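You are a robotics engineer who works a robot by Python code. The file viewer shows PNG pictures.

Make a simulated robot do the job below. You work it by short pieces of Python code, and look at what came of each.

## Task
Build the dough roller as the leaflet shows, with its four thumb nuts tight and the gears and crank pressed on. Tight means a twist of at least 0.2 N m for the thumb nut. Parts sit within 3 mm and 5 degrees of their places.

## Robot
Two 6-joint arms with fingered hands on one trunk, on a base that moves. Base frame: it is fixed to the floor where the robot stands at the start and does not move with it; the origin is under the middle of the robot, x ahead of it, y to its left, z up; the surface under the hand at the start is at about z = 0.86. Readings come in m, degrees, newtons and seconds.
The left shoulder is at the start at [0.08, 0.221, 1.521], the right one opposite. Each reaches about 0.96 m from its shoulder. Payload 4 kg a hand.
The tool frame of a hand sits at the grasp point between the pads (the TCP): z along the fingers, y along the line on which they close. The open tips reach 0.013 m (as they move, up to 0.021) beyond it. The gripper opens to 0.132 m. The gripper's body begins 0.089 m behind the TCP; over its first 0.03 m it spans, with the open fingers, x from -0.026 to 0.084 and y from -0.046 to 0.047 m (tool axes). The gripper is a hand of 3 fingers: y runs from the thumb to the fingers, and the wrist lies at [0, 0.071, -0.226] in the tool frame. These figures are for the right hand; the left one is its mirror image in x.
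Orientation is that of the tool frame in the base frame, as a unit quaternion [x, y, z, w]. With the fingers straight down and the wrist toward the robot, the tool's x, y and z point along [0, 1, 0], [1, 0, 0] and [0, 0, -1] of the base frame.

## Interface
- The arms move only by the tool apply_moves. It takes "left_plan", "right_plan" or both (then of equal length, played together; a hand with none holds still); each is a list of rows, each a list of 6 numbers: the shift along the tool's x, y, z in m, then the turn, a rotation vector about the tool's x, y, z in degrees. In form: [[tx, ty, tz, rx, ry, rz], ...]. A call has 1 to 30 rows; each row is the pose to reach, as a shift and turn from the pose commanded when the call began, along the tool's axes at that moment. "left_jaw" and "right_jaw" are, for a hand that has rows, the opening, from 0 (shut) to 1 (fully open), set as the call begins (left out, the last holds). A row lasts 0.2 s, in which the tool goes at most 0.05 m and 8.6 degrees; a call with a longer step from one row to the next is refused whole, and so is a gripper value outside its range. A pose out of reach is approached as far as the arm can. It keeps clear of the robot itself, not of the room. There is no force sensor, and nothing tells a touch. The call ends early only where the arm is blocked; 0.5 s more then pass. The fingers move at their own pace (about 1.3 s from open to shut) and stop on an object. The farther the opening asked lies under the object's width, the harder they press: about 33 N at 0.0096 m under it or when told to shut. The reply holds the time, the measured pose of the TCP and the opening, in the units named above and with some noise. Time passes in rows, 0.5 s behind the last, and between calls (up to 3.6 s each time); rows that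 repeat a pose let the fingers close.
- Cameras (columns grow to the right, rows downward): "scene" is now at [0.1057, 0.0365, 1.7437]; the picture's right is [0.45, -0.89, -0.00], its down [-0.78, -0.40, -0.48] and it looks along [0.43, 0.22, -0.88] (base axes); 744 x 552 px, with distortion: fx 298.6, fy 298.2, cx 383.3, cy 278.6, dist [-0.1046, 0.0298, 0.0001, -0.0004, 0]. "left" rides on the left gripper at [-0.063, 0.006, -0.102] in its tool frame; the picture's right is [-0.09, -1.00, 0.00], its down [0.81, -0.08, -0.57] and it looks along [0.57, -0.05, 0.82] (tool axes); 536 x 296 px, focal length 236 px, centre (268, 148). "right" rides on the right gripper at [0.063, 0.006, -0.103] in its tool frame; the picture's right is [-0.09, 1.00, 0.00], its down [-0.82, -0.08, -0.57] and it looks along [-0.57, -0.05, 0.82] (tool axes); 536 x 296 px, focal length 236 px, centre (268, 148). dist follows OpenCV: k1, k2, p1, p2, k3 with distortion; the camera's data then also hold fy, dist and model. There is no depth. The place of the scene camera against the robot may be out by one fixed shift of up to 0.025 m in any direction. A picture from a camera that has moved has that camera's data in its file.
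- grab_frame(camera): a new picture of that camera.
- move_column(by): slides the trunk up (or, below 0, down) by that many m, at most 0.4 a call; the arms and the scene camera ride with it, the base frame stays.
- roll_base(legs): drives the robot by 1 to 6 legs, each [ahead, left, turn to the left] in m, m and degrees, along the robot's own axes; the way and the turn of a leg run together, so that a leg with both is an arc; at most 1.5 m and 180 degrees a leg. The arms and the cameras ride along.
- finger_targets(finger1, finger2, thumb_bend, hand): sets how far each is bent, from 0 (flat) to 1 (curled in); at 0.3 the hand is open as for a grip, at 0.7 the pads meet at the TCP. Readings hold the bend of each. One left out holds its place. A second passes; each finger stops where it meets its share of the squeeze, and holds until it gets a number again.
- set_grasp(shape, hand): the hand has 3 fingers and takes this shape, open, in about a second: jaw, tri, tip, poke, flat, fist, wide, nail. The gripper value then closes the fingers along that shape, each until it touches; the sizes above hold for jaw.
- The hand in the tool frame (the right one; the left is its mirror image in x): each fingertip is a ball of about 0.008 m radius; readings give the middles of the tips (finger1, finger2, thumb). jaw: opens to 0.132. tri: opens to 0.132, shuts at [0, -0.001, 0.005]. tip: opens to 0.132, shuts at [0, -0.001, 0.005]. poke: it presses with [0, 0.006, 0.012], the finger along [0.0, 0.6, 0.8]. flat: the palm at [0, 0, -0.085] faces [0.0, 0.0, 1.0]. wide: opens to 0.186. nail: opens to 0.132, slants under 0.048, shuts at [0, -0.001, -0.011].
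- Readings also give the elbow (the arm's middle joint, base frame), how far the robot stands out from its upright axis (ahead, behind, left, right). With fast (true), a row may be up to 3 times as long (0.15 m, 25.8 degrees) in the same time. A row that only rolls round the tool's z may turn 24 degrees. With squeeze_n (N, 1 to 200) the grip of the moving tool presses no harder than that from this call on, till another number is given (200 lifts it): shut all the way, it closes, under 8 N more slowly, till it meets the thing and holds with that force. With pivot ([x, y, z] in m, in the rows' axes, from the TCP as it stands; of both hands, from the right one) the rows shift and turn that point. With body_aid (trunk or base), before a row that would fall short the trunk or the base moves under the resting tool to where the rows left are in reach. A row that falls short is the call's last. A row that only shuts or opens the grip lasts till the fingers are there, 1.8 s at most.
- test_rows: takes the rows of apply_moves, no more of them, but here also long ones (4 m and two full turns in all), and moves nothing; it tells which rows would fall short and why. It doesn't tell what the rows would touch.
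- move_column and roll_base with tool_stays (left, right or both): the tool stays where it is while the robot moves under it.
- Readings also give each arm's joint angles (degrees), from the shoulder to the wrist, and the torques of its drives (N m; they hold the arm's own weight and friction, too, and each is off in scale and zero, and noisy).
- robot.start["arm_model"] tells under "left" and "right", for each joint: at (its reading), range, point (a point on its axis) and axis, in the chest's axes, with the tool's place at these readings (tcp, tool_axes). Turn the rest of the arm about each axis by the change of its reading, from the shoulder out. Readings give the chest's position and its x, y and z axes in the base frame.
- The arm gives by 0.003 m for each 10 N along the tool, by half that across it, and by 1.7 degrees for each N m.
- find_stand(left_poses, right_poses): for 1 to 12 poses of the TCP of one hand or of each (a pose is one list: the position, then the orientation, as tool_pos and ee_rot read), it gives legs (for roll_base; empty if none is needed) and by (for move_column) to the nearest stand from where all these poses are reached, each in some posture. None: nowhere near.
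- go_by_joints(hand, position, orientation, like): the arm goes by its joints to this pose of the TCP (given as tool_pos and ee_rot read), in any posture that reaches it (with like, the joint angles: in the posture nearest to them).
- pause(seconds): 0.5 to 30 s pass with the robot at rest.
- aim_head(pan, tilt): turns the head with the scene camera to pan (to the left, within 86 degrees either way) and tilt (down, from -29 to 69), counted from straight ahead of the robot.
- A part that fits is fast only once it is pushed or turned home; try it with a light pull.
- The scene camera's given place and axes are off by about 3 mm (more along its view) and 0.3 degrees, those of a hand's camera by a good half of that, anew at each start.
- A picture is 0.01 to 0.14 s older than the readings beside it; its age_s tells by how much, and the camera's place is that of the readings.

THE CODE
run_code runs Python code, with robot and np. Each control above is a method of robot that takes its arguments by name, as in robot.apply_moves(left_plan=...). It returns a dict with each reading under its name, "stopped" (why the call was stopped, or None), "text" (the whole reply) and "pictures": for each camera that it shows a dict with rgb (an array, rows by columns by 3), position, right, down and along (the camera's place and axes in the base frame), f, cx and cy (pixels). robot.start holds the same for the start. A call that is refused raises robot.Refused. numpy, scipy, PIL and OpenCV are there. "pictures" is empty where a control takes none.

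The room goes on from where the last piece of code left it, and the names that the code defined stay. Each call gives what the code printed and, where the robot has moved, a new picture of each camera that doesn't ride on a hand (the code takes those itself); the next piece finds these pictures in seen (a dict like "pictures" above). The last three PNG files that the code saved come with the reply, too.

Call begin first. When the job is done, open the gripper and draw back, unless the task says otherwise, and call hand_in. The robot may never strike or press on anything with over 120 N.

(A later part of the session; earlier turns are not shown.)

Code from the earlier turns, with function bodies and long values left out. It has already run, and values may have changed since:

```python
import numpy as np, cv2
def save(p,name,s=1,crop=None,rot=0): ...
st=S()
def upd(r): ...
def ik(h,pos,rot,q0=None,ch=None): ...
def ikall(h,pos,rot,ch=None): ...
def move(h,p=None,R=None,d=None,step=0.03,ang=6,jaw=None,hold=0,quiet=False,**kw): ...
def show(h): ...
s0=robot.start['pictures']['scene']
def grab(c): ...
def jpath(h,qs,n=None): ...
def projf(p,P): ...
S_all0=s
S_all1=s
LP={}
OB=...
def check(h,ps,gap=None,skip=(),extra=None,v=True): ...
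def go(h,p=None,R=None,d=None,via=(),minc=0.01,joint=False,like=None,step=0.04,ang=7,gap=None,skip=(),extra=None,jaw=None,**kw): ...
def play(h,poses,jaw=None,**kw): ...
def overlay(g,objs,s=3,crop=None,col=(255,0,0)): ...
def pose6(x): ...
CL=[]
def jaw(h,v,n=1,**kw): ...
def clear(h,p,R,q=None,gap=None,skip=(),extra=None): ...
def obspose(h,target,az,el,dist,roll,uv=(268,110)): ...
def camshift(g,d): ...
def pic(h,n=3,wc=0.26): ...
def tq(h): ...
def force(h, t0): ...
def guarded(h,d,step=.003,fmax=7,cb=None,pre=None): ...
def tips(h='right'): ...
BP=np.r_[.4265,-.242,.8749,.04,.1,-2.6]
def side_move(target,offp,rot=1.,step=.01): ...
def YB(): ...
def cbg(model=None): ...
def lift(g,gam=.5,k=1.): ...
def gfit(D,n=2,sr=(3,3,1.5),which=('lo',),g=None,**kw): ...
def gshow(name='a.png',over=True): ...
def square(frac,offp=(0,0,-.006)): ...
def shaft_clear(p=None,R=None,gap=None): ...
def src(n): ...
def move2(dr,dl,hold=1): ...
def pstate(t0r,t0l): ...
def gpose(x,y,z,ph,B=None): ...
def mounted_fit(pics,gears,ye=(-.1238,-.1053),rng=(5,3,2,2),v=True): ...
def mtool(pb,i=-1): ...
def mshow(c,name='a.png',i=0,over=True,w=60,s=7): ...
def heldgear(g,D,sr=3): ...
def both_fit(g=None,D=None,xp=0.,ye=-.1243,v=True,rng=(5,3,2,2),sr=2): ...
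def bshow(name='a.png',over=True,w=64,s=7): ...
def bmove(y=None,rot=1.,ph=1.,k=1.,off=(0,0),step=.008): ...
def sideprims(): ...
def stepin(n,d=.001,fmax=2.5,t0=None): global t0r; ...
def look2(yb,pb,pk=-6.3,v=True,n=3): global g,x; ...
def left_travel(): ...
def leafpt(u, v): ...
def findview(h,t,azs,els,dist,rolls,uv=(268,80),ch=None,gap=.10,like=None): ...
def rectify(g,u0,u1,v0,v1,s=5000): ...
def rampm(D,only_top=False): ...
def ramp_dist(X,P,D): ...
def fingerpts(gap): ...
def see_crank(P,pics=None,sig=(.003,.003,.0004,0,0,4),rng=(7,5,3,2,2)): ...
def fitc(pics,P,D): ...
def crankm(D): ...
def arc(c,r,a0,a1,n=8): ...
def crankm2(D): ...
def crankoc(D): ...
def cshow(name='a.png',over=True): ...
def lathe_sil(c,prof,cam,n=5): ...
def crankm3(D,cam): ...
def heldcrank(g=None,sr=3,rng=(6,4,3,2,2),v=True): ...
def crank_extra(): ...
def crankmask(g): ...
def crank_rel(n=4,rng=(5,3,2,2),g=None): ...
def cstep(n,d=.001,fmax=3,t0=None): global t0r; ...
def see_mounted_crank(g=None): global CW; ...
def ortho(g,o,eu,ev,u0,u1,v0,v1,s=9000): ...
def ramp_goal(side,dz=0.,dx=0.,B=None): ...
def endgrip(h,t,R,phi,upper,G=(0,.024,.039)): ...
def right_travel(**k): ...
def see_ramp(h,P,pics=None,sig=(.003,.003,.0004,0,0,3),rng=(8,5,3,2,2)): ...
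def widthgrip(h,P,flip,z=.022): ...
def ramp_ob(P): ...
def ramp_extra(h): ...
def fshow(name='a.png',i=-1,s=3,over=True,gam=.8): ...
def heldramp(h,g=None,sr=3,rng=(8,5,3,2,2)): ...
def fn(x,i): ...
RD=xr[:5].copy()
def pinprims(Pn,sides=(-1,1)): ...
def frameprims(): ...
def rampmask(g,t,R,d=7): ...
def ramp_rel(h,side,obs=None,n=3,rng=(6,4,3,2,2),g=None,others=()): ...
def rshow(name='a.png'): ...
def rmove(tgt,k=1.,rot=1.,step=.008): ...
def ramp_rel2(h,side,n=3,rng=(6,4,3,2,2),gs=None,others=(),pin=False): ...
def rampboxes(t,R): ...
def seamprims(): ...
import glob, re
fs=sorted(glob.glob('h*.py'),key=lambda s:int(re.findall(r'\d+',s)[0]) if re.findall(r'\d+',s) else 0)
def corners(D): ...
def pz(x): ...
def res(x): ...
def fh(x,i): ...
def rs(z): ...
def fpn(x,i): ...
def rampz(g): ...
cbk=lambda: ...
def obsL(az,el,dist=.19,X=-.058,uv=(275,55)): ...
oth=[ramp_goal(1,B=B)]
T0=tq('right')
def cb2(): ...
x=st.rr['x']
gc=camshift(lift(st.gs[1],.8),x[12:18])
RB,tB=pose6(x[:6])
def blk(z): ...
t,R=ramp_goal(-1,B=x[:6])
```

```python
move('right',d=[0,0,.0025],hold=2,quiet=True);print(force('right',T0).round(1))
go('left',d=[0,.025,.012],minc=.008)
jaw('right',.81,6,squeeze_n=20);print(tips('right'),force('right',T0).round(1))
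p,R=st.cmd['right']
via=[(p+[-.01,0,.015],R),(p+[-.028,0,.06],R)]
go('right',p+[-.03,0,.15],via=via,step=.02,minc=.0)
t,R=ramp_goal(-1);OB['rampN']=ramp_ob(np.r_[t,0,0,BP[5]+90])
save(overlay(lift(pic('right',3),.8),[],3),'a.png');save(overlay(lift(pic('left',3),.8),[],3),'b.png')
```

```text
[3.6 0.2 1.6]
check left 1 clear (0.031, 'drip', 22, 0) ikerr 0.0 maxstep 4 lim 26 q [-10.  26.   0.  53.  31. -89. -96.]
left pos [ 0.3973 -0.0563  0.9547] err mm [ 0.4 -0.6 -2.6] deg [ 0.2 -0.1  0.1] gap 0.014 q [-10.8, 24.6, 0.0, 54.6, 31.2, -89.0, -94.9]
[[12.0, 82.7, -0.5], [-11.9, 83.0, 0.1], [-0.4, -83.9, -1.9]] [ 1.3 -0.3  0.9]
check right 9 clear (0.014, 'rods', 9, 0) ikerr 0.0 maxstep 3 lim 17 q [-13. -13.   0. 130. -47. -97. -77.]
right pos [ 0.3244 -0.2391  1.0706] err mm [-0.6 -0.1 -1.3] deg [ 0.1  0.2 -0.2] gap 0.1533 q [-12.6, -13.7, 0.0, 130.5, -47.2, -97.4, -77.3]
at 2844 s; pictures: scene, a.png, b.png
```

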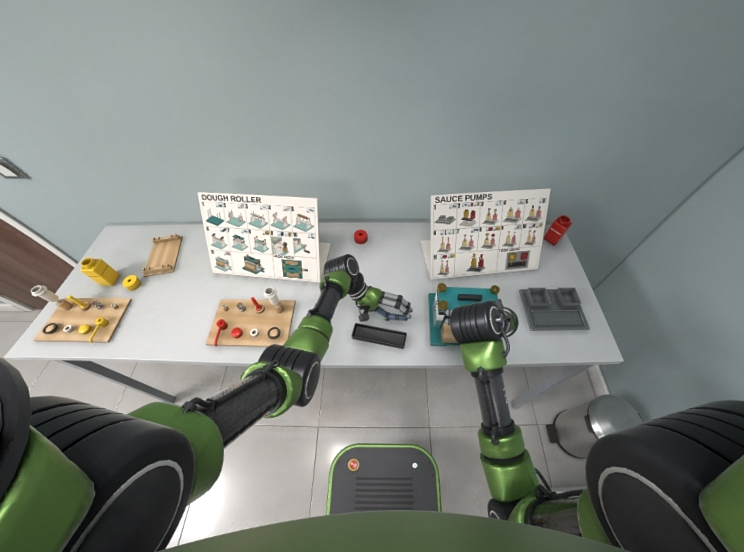

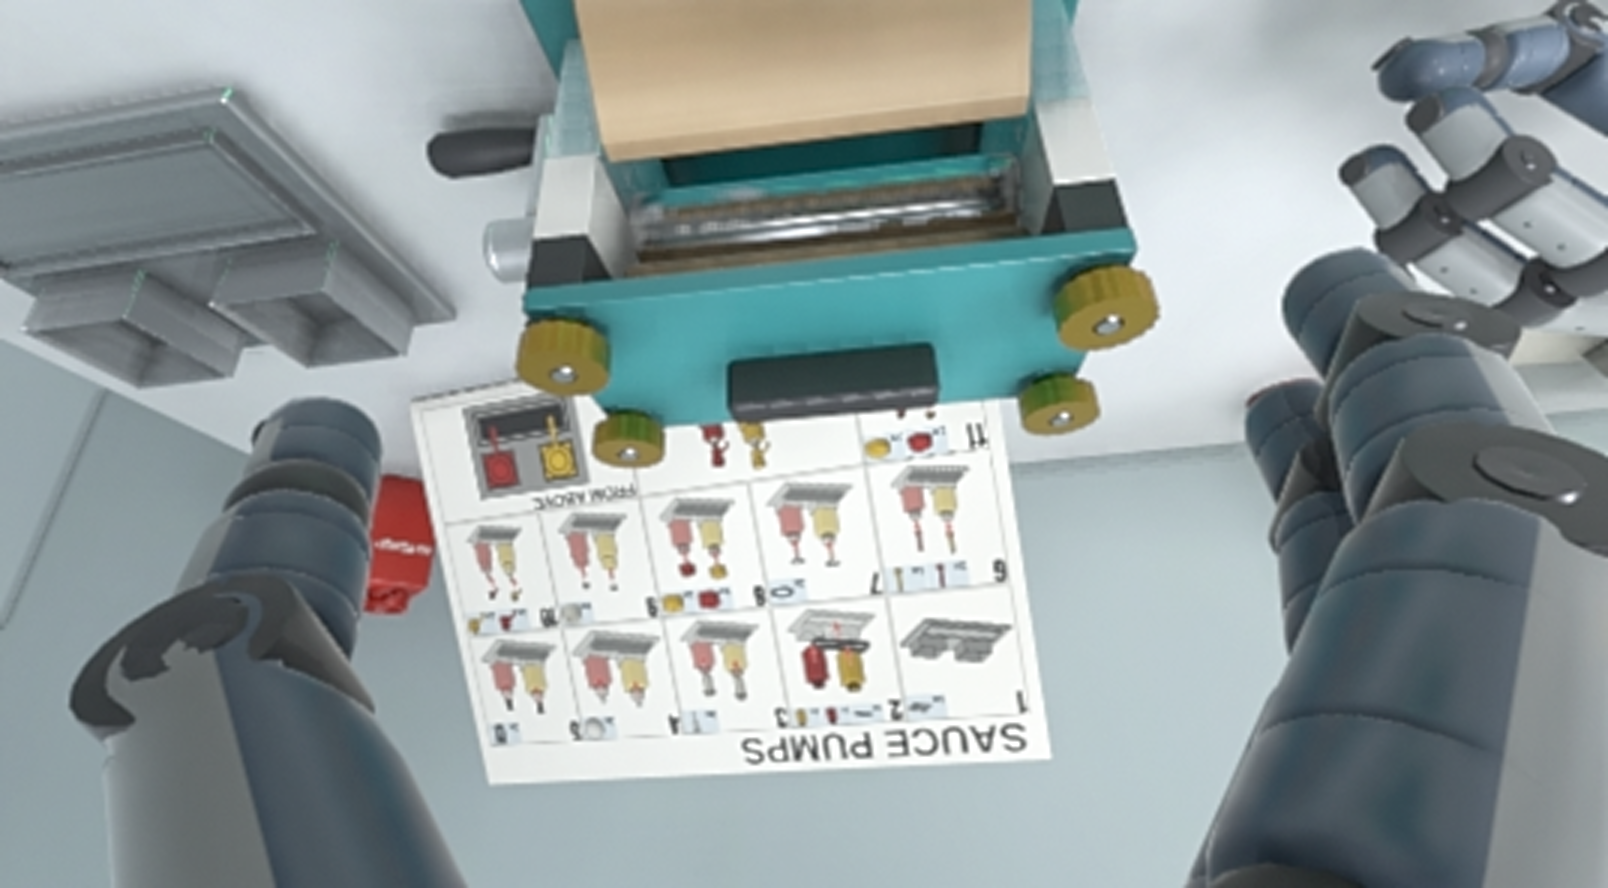

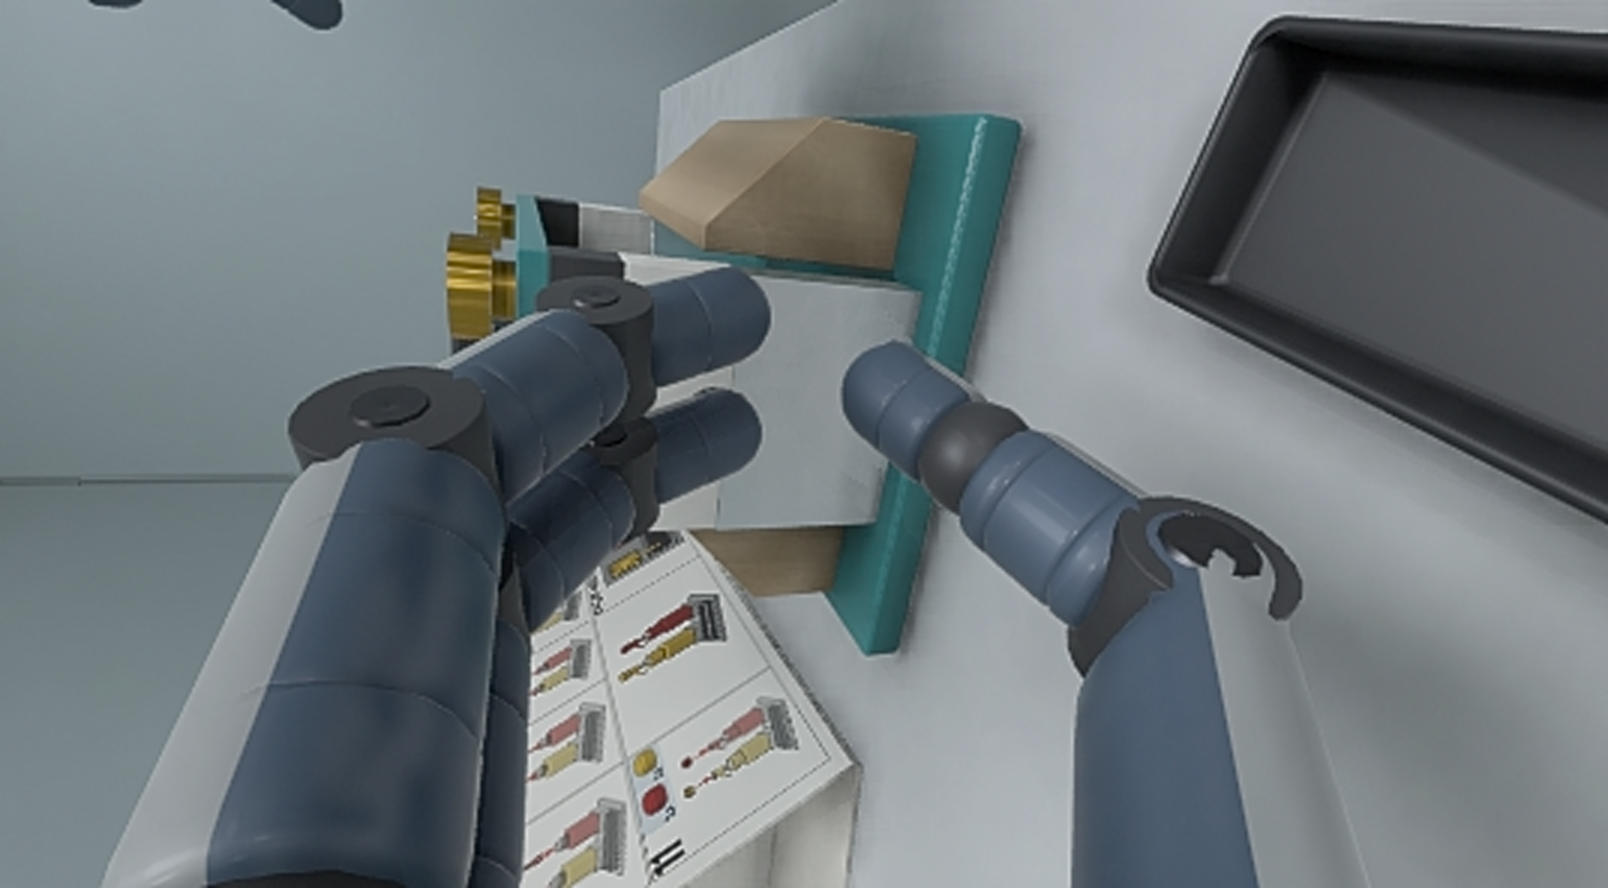

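```python
go('left',d=[-.01,.06,.07],minc=.01)
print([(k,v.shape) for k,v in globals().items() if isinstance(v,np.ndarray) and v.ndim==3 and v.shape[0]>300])
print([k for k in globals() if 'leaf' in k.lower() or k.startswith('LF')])
print(src('findview'))
```

```text
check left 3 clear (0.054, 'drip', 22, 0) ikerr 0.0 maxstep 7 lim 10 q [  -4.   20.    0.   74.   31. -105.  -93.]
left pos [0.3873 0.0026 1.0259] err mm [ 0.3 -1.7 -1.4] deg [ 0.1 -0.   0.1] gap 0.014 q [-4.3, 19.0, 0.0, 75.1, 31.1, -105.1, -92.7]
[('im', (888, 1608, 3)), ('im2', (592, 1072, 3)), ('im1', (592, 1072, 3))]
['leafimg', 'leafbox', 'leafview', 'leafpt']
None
at 2845 s; pictures: scene
```

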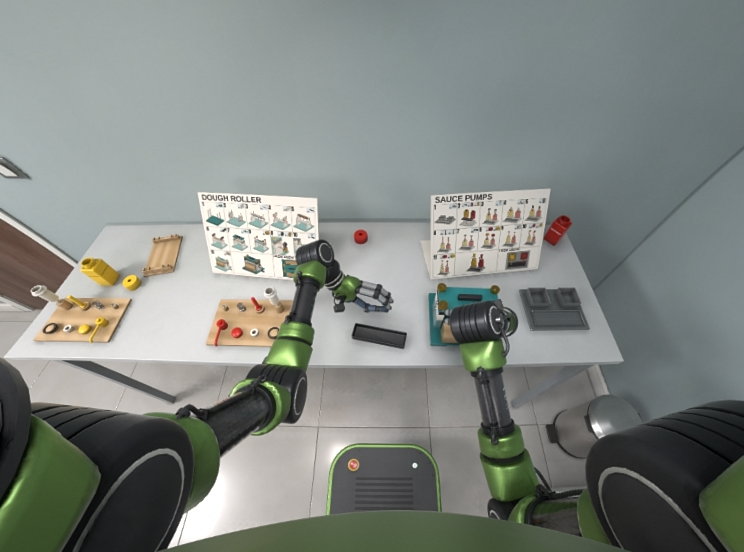

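```python
for n in ['leafimg','leafview','leafpt']: print(src(n))
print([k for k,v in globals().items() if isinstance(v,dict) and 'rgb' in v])
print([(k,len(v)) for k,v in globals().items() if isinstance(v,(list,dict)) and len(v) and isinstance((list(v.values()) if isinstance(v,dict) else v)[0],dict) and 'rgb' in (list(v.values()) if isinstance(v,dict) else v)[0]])
```

```text
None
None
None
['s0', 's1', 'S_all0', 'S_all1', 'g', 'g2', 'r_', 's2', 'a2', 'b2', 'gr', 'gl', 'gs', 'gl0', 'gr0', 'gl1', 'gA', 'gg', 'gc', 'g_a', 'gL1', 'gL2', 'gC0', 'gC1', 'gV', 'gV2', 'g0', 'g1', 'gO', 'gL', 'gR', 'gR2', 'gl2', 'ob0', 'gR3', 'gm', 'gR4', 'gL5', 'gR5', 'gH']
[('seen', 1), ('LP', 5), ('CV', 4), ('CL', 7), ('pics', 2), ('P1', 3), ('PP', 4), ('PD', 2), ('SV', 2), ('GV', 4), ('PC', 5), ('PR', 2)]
at 2845 s; pictures: none, as the robot has not moved
```

```python
for f in fs:
    s=open(f).read()
    for n in ['leafimg','leafview','leafpt','findview']:
        m=re.search(r'^def '+n+r'\(.*?(?=^\S)',s+'\nX',re.S|re.M)
        if m: print(f,m.group(0))
print(type(LP), list(LP) if isinstance(LP,dict) else '', list(CL) if isinstance(CL,dict) else '')
ims=[(g['rgb']) for g in (LP.values() if isinstance(LP,dict) else LP)]+[(g['rgb']) for g in (CL.values() if isinstance(CL,dict) else CL)]
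save(np.vstack([np.hstack(ims[i:i+3]) for i in(0,3,6,9)]),'a.png')
```

```text
<class 'dict'> [2, 3, 4, 1, 0]
at 2845 s; pictures: a.png
```

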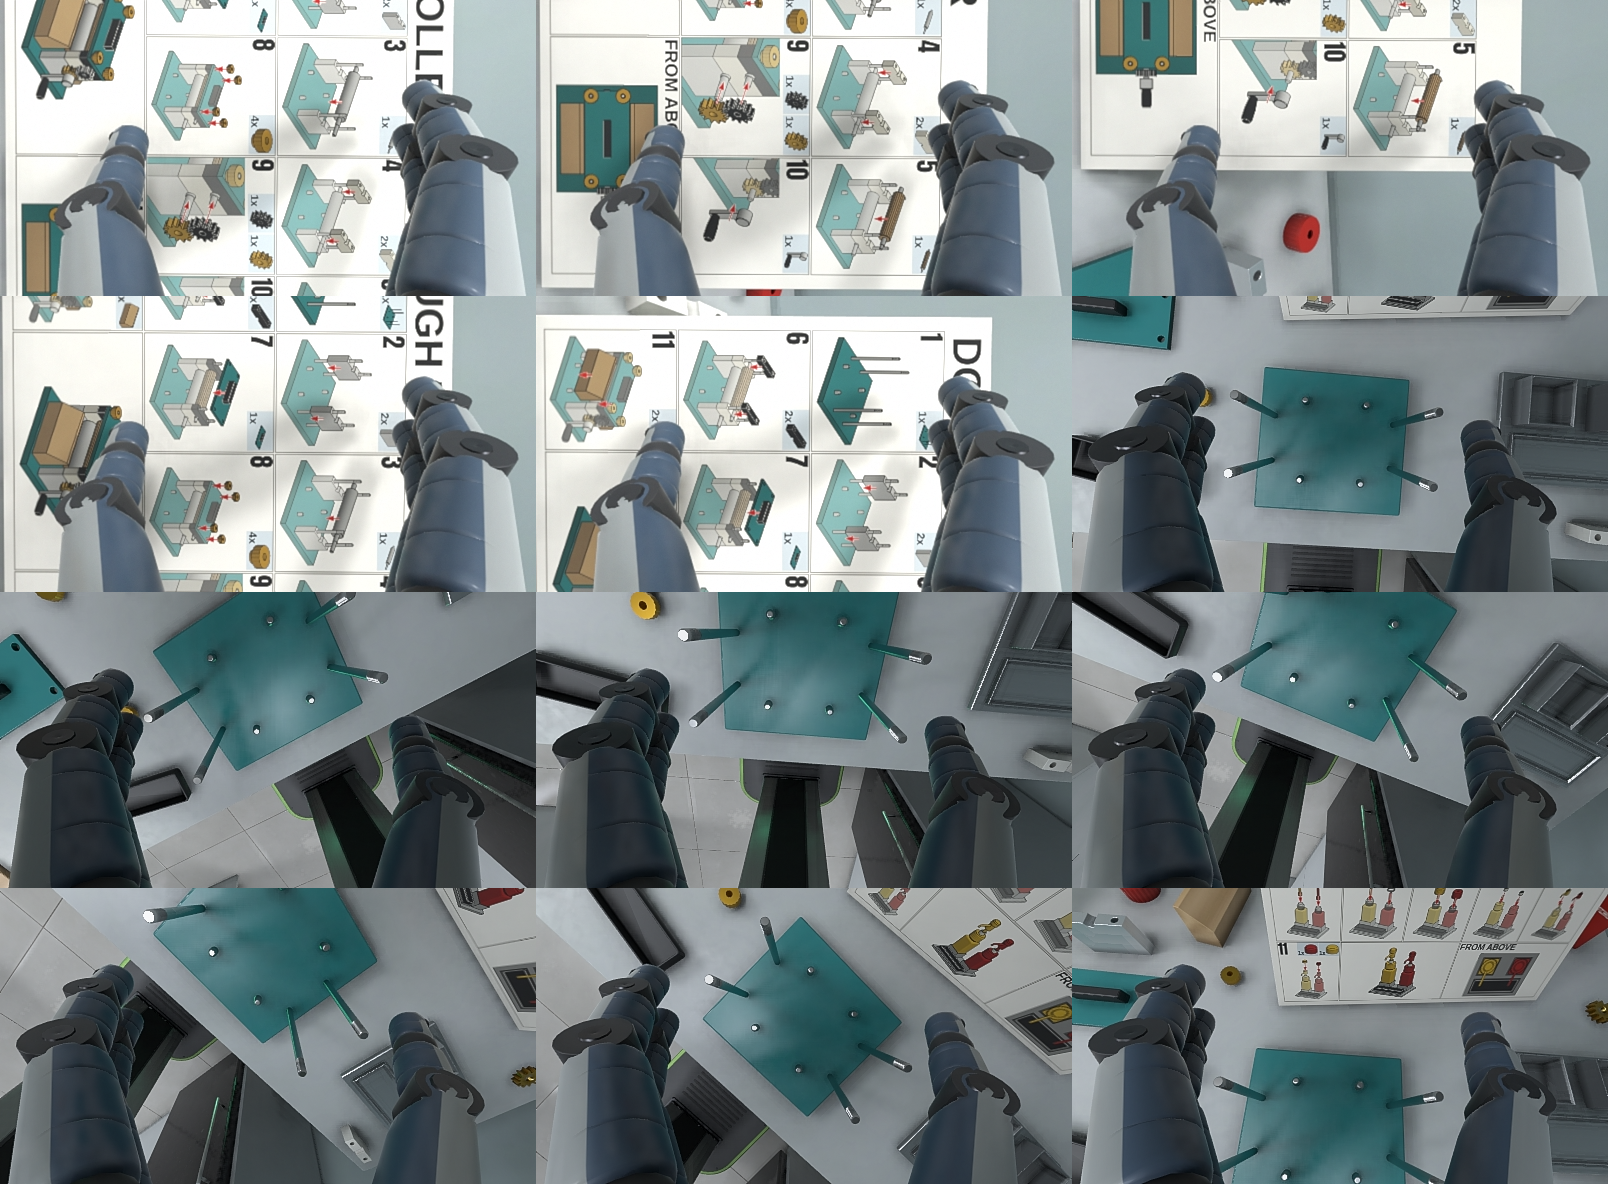

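```python
upd(robot.set_grasp(shape='jaw',hand='right'));jaw('right',.9,2)
RB,tB=pose6(BP)
for az,el in((45,25),(60,20)):
  for roll in(90,-90,180):
    p,R=obspose('right',tB+RB.apply([0,-.06,.07]),az,el,.26,roll,(268,90))
    print(az,roll,p.round(3),[(q.round(0).tolist(),clear('right',p,R,q)) for q in ikall('right',p,R)])
```

```text
45 90 [ 0.302 -0.347  1.001] [([55.0, -20.0, 0.0, 93.0, 111.0, -83.0, 49.0], (0.059, 'rods', 18)), ([55.0, -20.0, 0.0, 93.0, -69.0, 83.0, -131.0], (0.059, 'rods', 18))]
45 -90 [ 0.379 -0.424  1.001] [([43.0, 34.0, 0.0, 48.0, 21.0, -105.0, -119.0], (0.06, 'tray', 18)), ([43.0, 34.0, 0.0, 48.0, -159.0, 105.0, 61.0], (0.06, 'tray', 18))]
45 180 [ 0.357 -0.37   1.05 ] [([34.0, -5.0, 0.0, 119.0, 19.0, -66.0, -163.0], (0.064, 'rods', 9)), ([34.0, -5.0, 0.0, 119.0, -161.0, 66.0, 17.0], (0.064, 'rods', 9))]
60 90 [ 0.316 -0.381  0.99 ] [([60.0, -4.0, 0.0, 74.0, 109.0, -102.0, 55.0], (0.053, 'table', 9)), ([60.0, -4.0, 0.0, 74.0, -71.0, 102.0, -125.0], (0.053, 'table', 9))]
60 -90 [ 0.41  -0.436  0.99 ] []
60 180 [ 0.372 -0.393  1.041] [([40.0, 3.0, 0.0, 106.0, -141.0, 72.0, -3.0], (0.06, 'rods', 9))]
at 2847 s; pictures: scene
```

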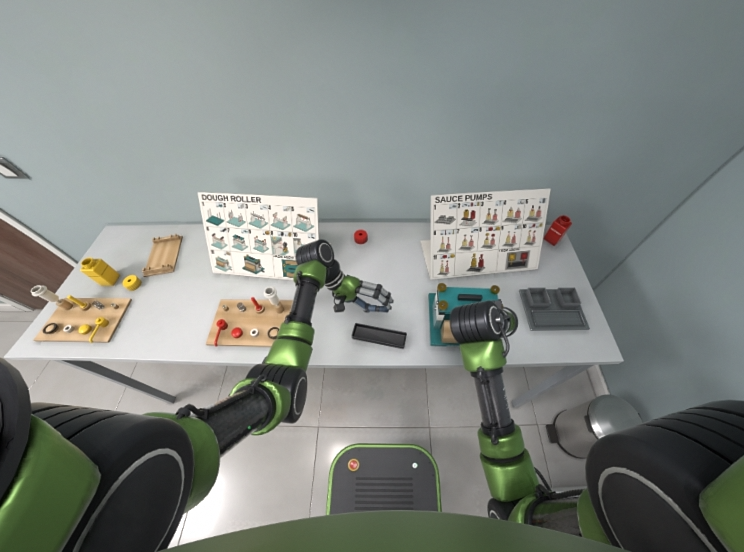

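```python
p,R=obspose('right',tB+RB.apply([0,-.06,.07]),45,25,.26,180,(268,100))
q,e=ik('right',p,R,[34,-5,0,119,19,-66,-163]);print(q.round(0),e)
ps=jpath('right',[[15,-9,0,130,-20,-85,-110],q]);c=check('right',ps);print(np.array([a for a,b in ps]).round(3))
assert c[0]>.025 and c[1]<3
play('right',ps,None);show('right')
gF=pic('right',4)
save(cv2.resize(np.rot90(lift(gF,.85)['rgb'],2).copy(),None,fx=3,fy=3,interpolation=cv2.INTER_CUBIC),'a.png')
a=np.rot90(LP[2]['rgb'][0:115,10:140],1);b_=np.rot90(LP[1]['rgb'][80:230,10:140],1);c_=np.rot90(LP[4]['rgb'][0:115,10:140],1)
save(cv2.resize(np.hstack([b_,a,c_]).copy(),None,fx=5,fy=5,interpolation=cv2.INTER_CUBIC),'b.png')
```

```text
[  35.   -6.    0.  118.   20.  -65. -165.] 2.5028999415843445e-13
check right 10 clear (0.045, 'rods', 18, 1) ikerr 0.0 maxstep 11 lim 7 q [  34.   -5.    0.  117.   20.  -65. -165.]
[[ 0.332 -0.26   1.068]
 [ 0.338 -0.287  1.07 ]
 [ 0.342 -0.319  1.078]
 [ 0.343 -0.321  1.068]
 [ 0.344 -0.325  1.061]
 [ 0.345 -0.33   1.054]
 [ 0.347 -0.338  1.049]
 [ 0.35  -0.348  1.045]
 [ 0.353 -0.36   1.042]
 [ 0.356 -0.374  1.04 ]]
right pos [ 0.3556 -0.375   1.04  ] err mm [-0.8 -1.3 -0.2] deg [ 0.1  0.3 -0.1] gap 0.1193 q [34.7, -5.7, 0.0, 117.5, 20.2, -65.3, -164.9]
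at 2850 s; pictures: scene, a.png, b.png
```

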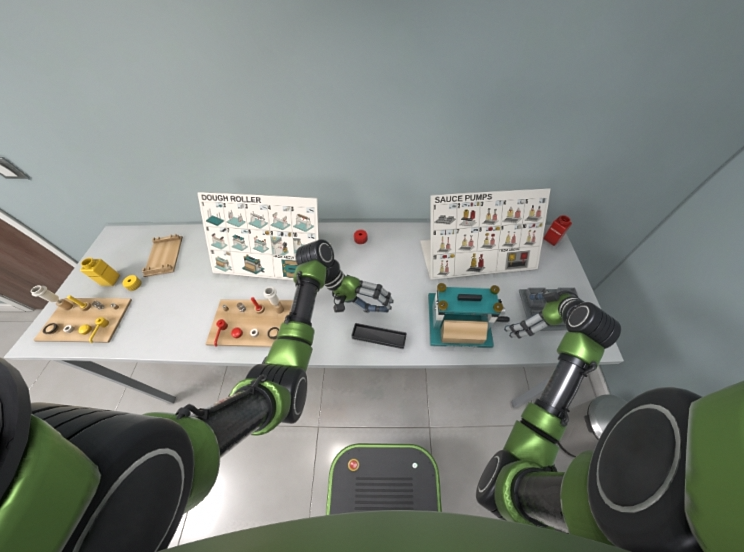

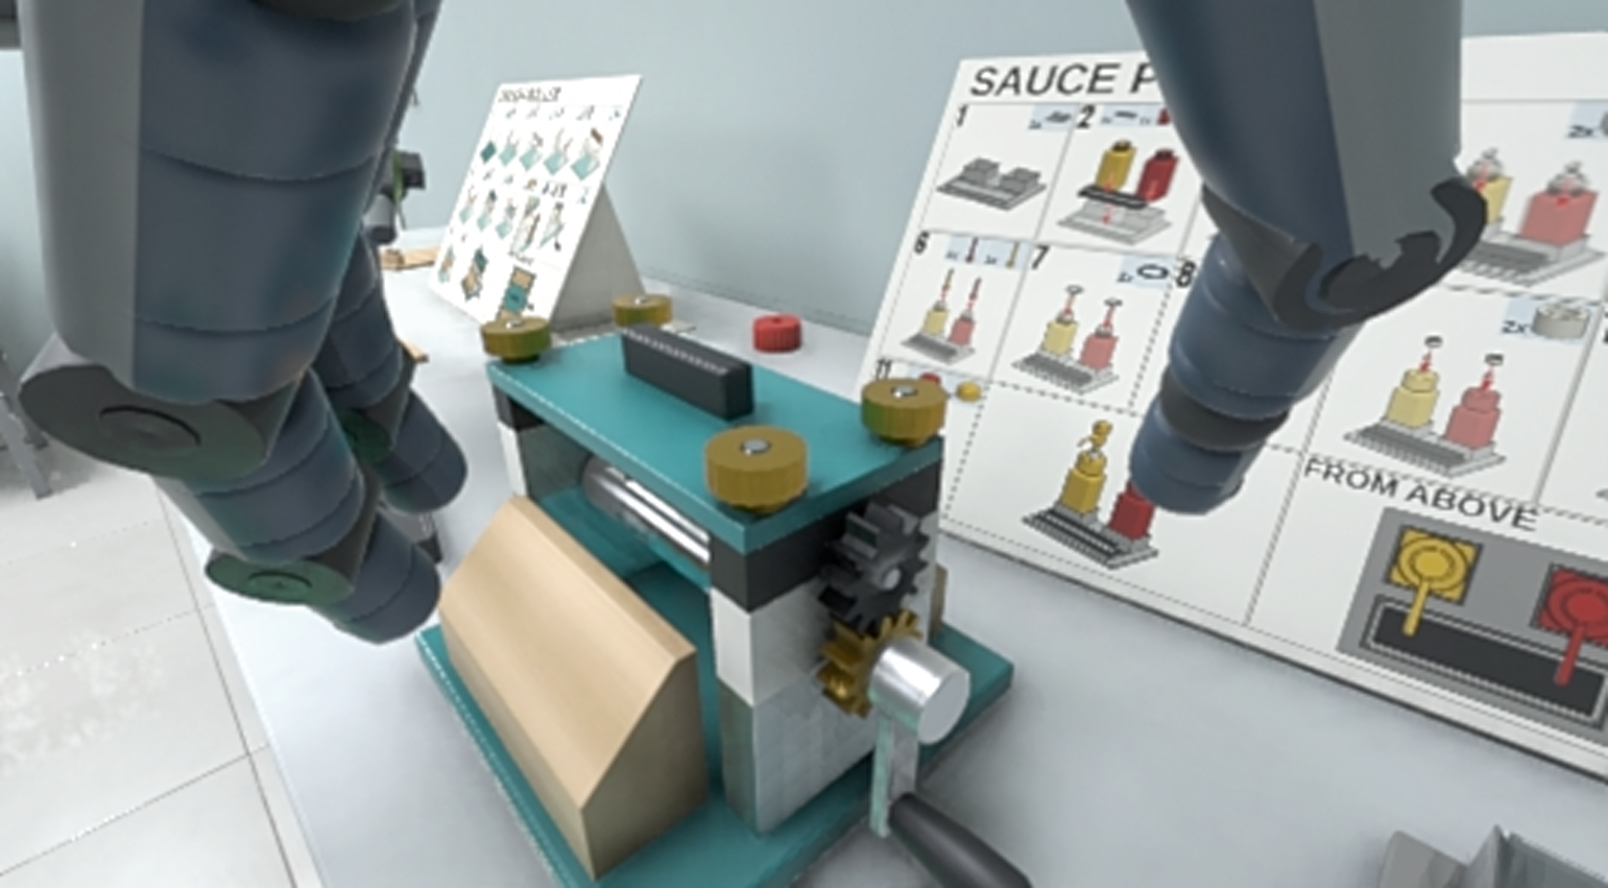

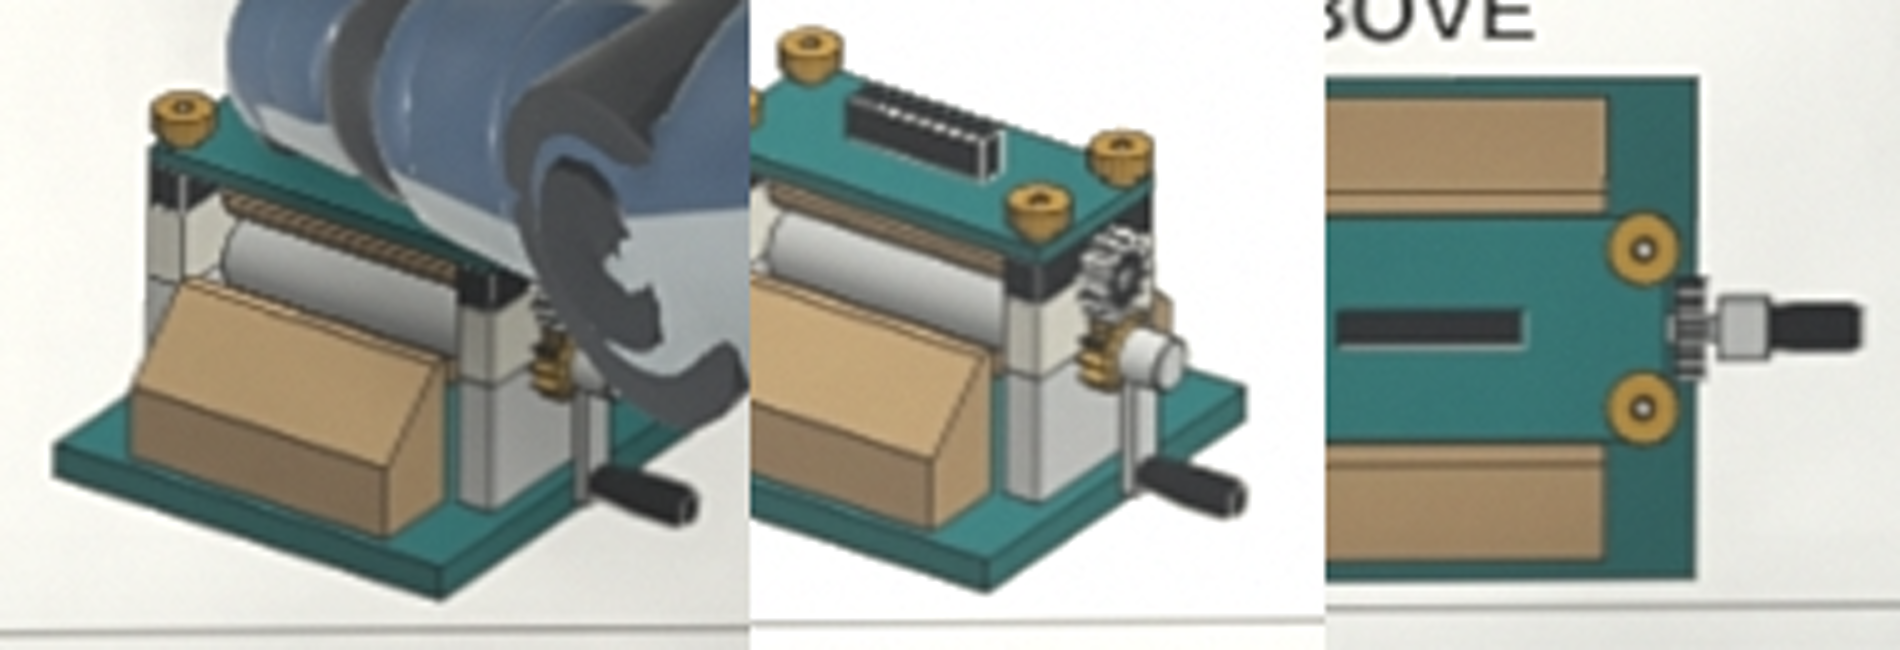

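```python
ps=jpath('left',[[15,10,0,105,36,-100,-90],[50,-3,0,120,45,-98,-85]]);c=check('left',ps)
assert c[0]>.04 and c[1]<3
play('left',ps,None);jaw('left',1,2);show('left')
ps=jpath('right',[[45,-3,0,130,22,-70,-150]]);c=check('right',ps);print(ps[-1][0])
assert c[0]>.04 and c[1]<3
play('right',ps,None);jaw('right',1,2);show('right')
upd(robot.pause(seconds=3))
gE=grab('scene')
def ortho(g,z=.865,s=800):
    ys,xs=np.meshgrid(np.arange(1.3,-.8,-1/s),np.arange(.92,.24,-1/s));W=np.c_[xs.ravel(),ys.ravel(),np.full(xs.size,z)]
    uv=projf(g,W).astype(np.float32);return cv2.remap(g['rgb'],uv[:,0].reshape(xs.shape),uv[:,1].reshape(xs.shape),cv2.INTER_CUBIC)
print([g['position'].round(2) for g in(s0,S_all0,S_all1,gE)])
save(np.vstack([ortho(g) for g in(S_all0,S_all1,gE)]),'a.png')
```

```text
check left 11 clear (0.12, 'drip', 22, 0) ikerr 0.0 maxstep 6 lim 11 q [ 50.  -2.   0. 119.  45. -98. -85.]
left pos [0.3494 0.3583 1.1725] err mm [-0.9 -1.6 -2. ] deg [ 0.   0.4 -0. ] gap 0.131 q [49.9, -3.1, 0.0, 120.2, 44.7, -98.3, -84.8]
check right 4 clear (0.069, 'rods', 9, 0) ikerr 0.0 maxstep 4 lim 11 q [  44.   -3.    0.  129.   22.  -69. -150.]
[ 0.3485 -0.435   1.1602]
right pos [ 0.3476 -0.4353  1.1613] err mm [-0.9 -0.3  1.1] deg [-0.2  0.1  0.3] gap 0.132 q [45.0, -3.1, 0.0, 130.2, 22.2, -70.0, -150.5]
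[array([0.11, 0.04, 1.74]), array([0.12, 0.  , 1.81]), array([0.12, 0.73, 1.81]), array([-0.01,  0.  ,  1.75])]
at 2860 s; pictures: scene, a.png
```

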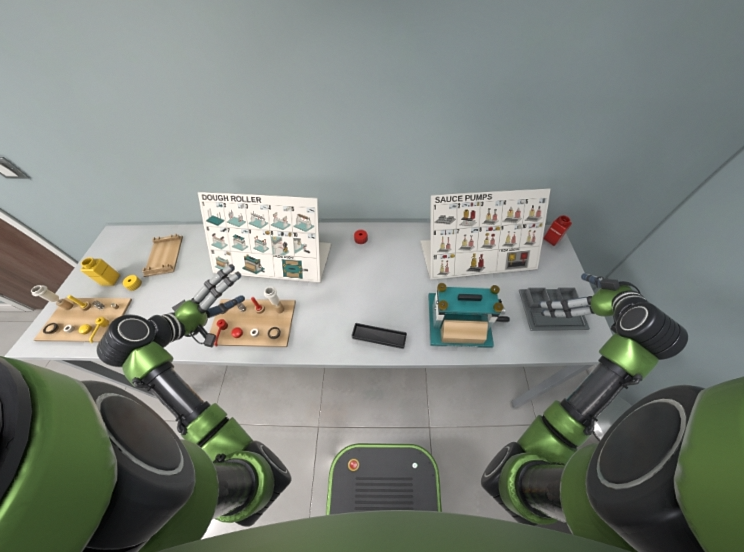

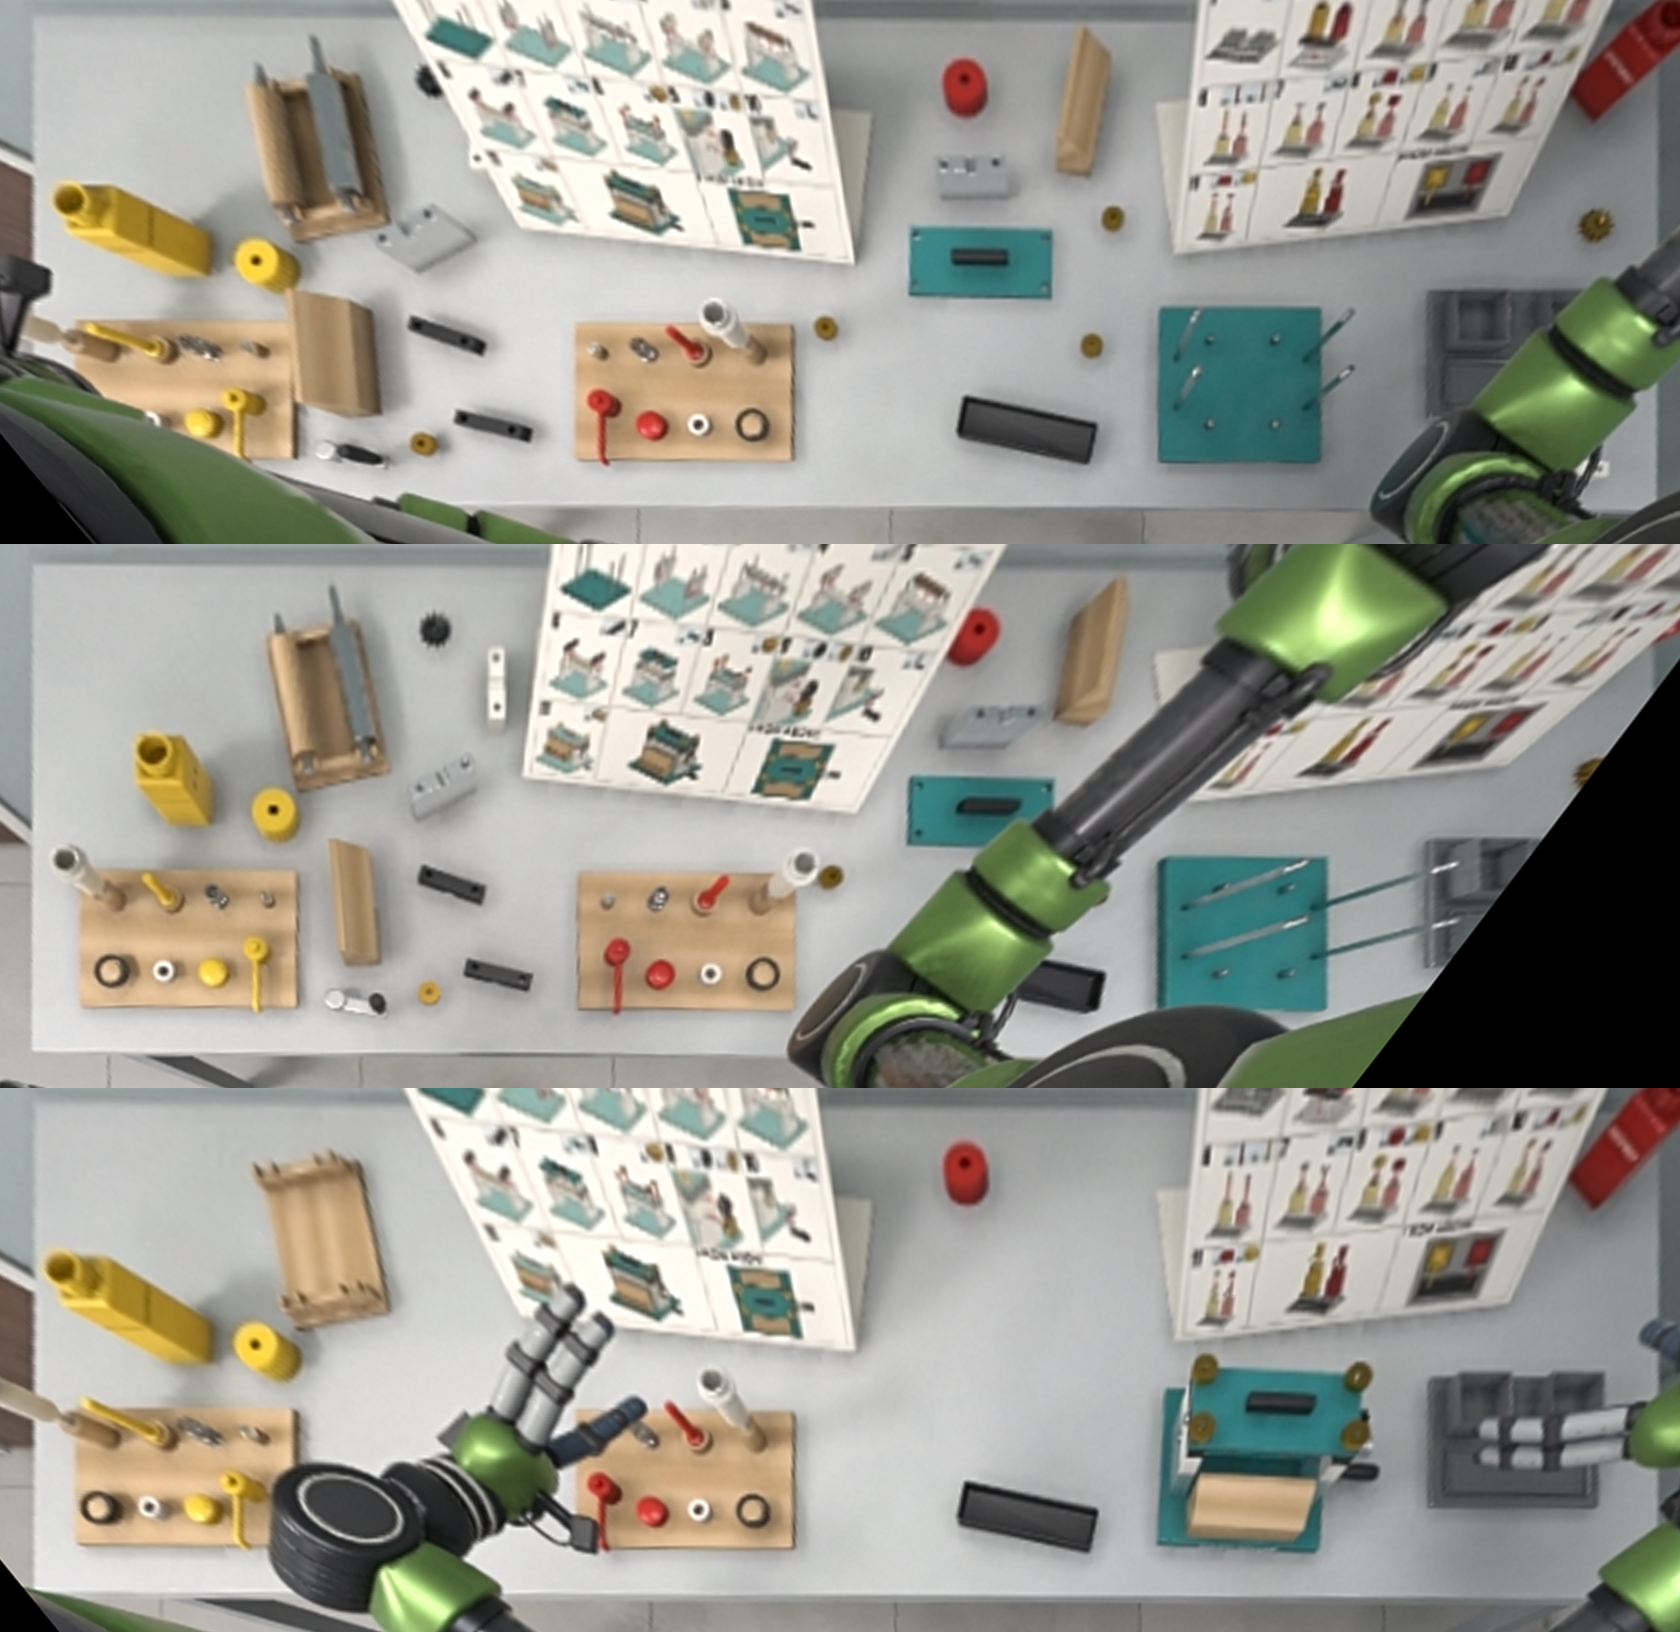

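Request:
hand_in()

```text
Handed in.
```

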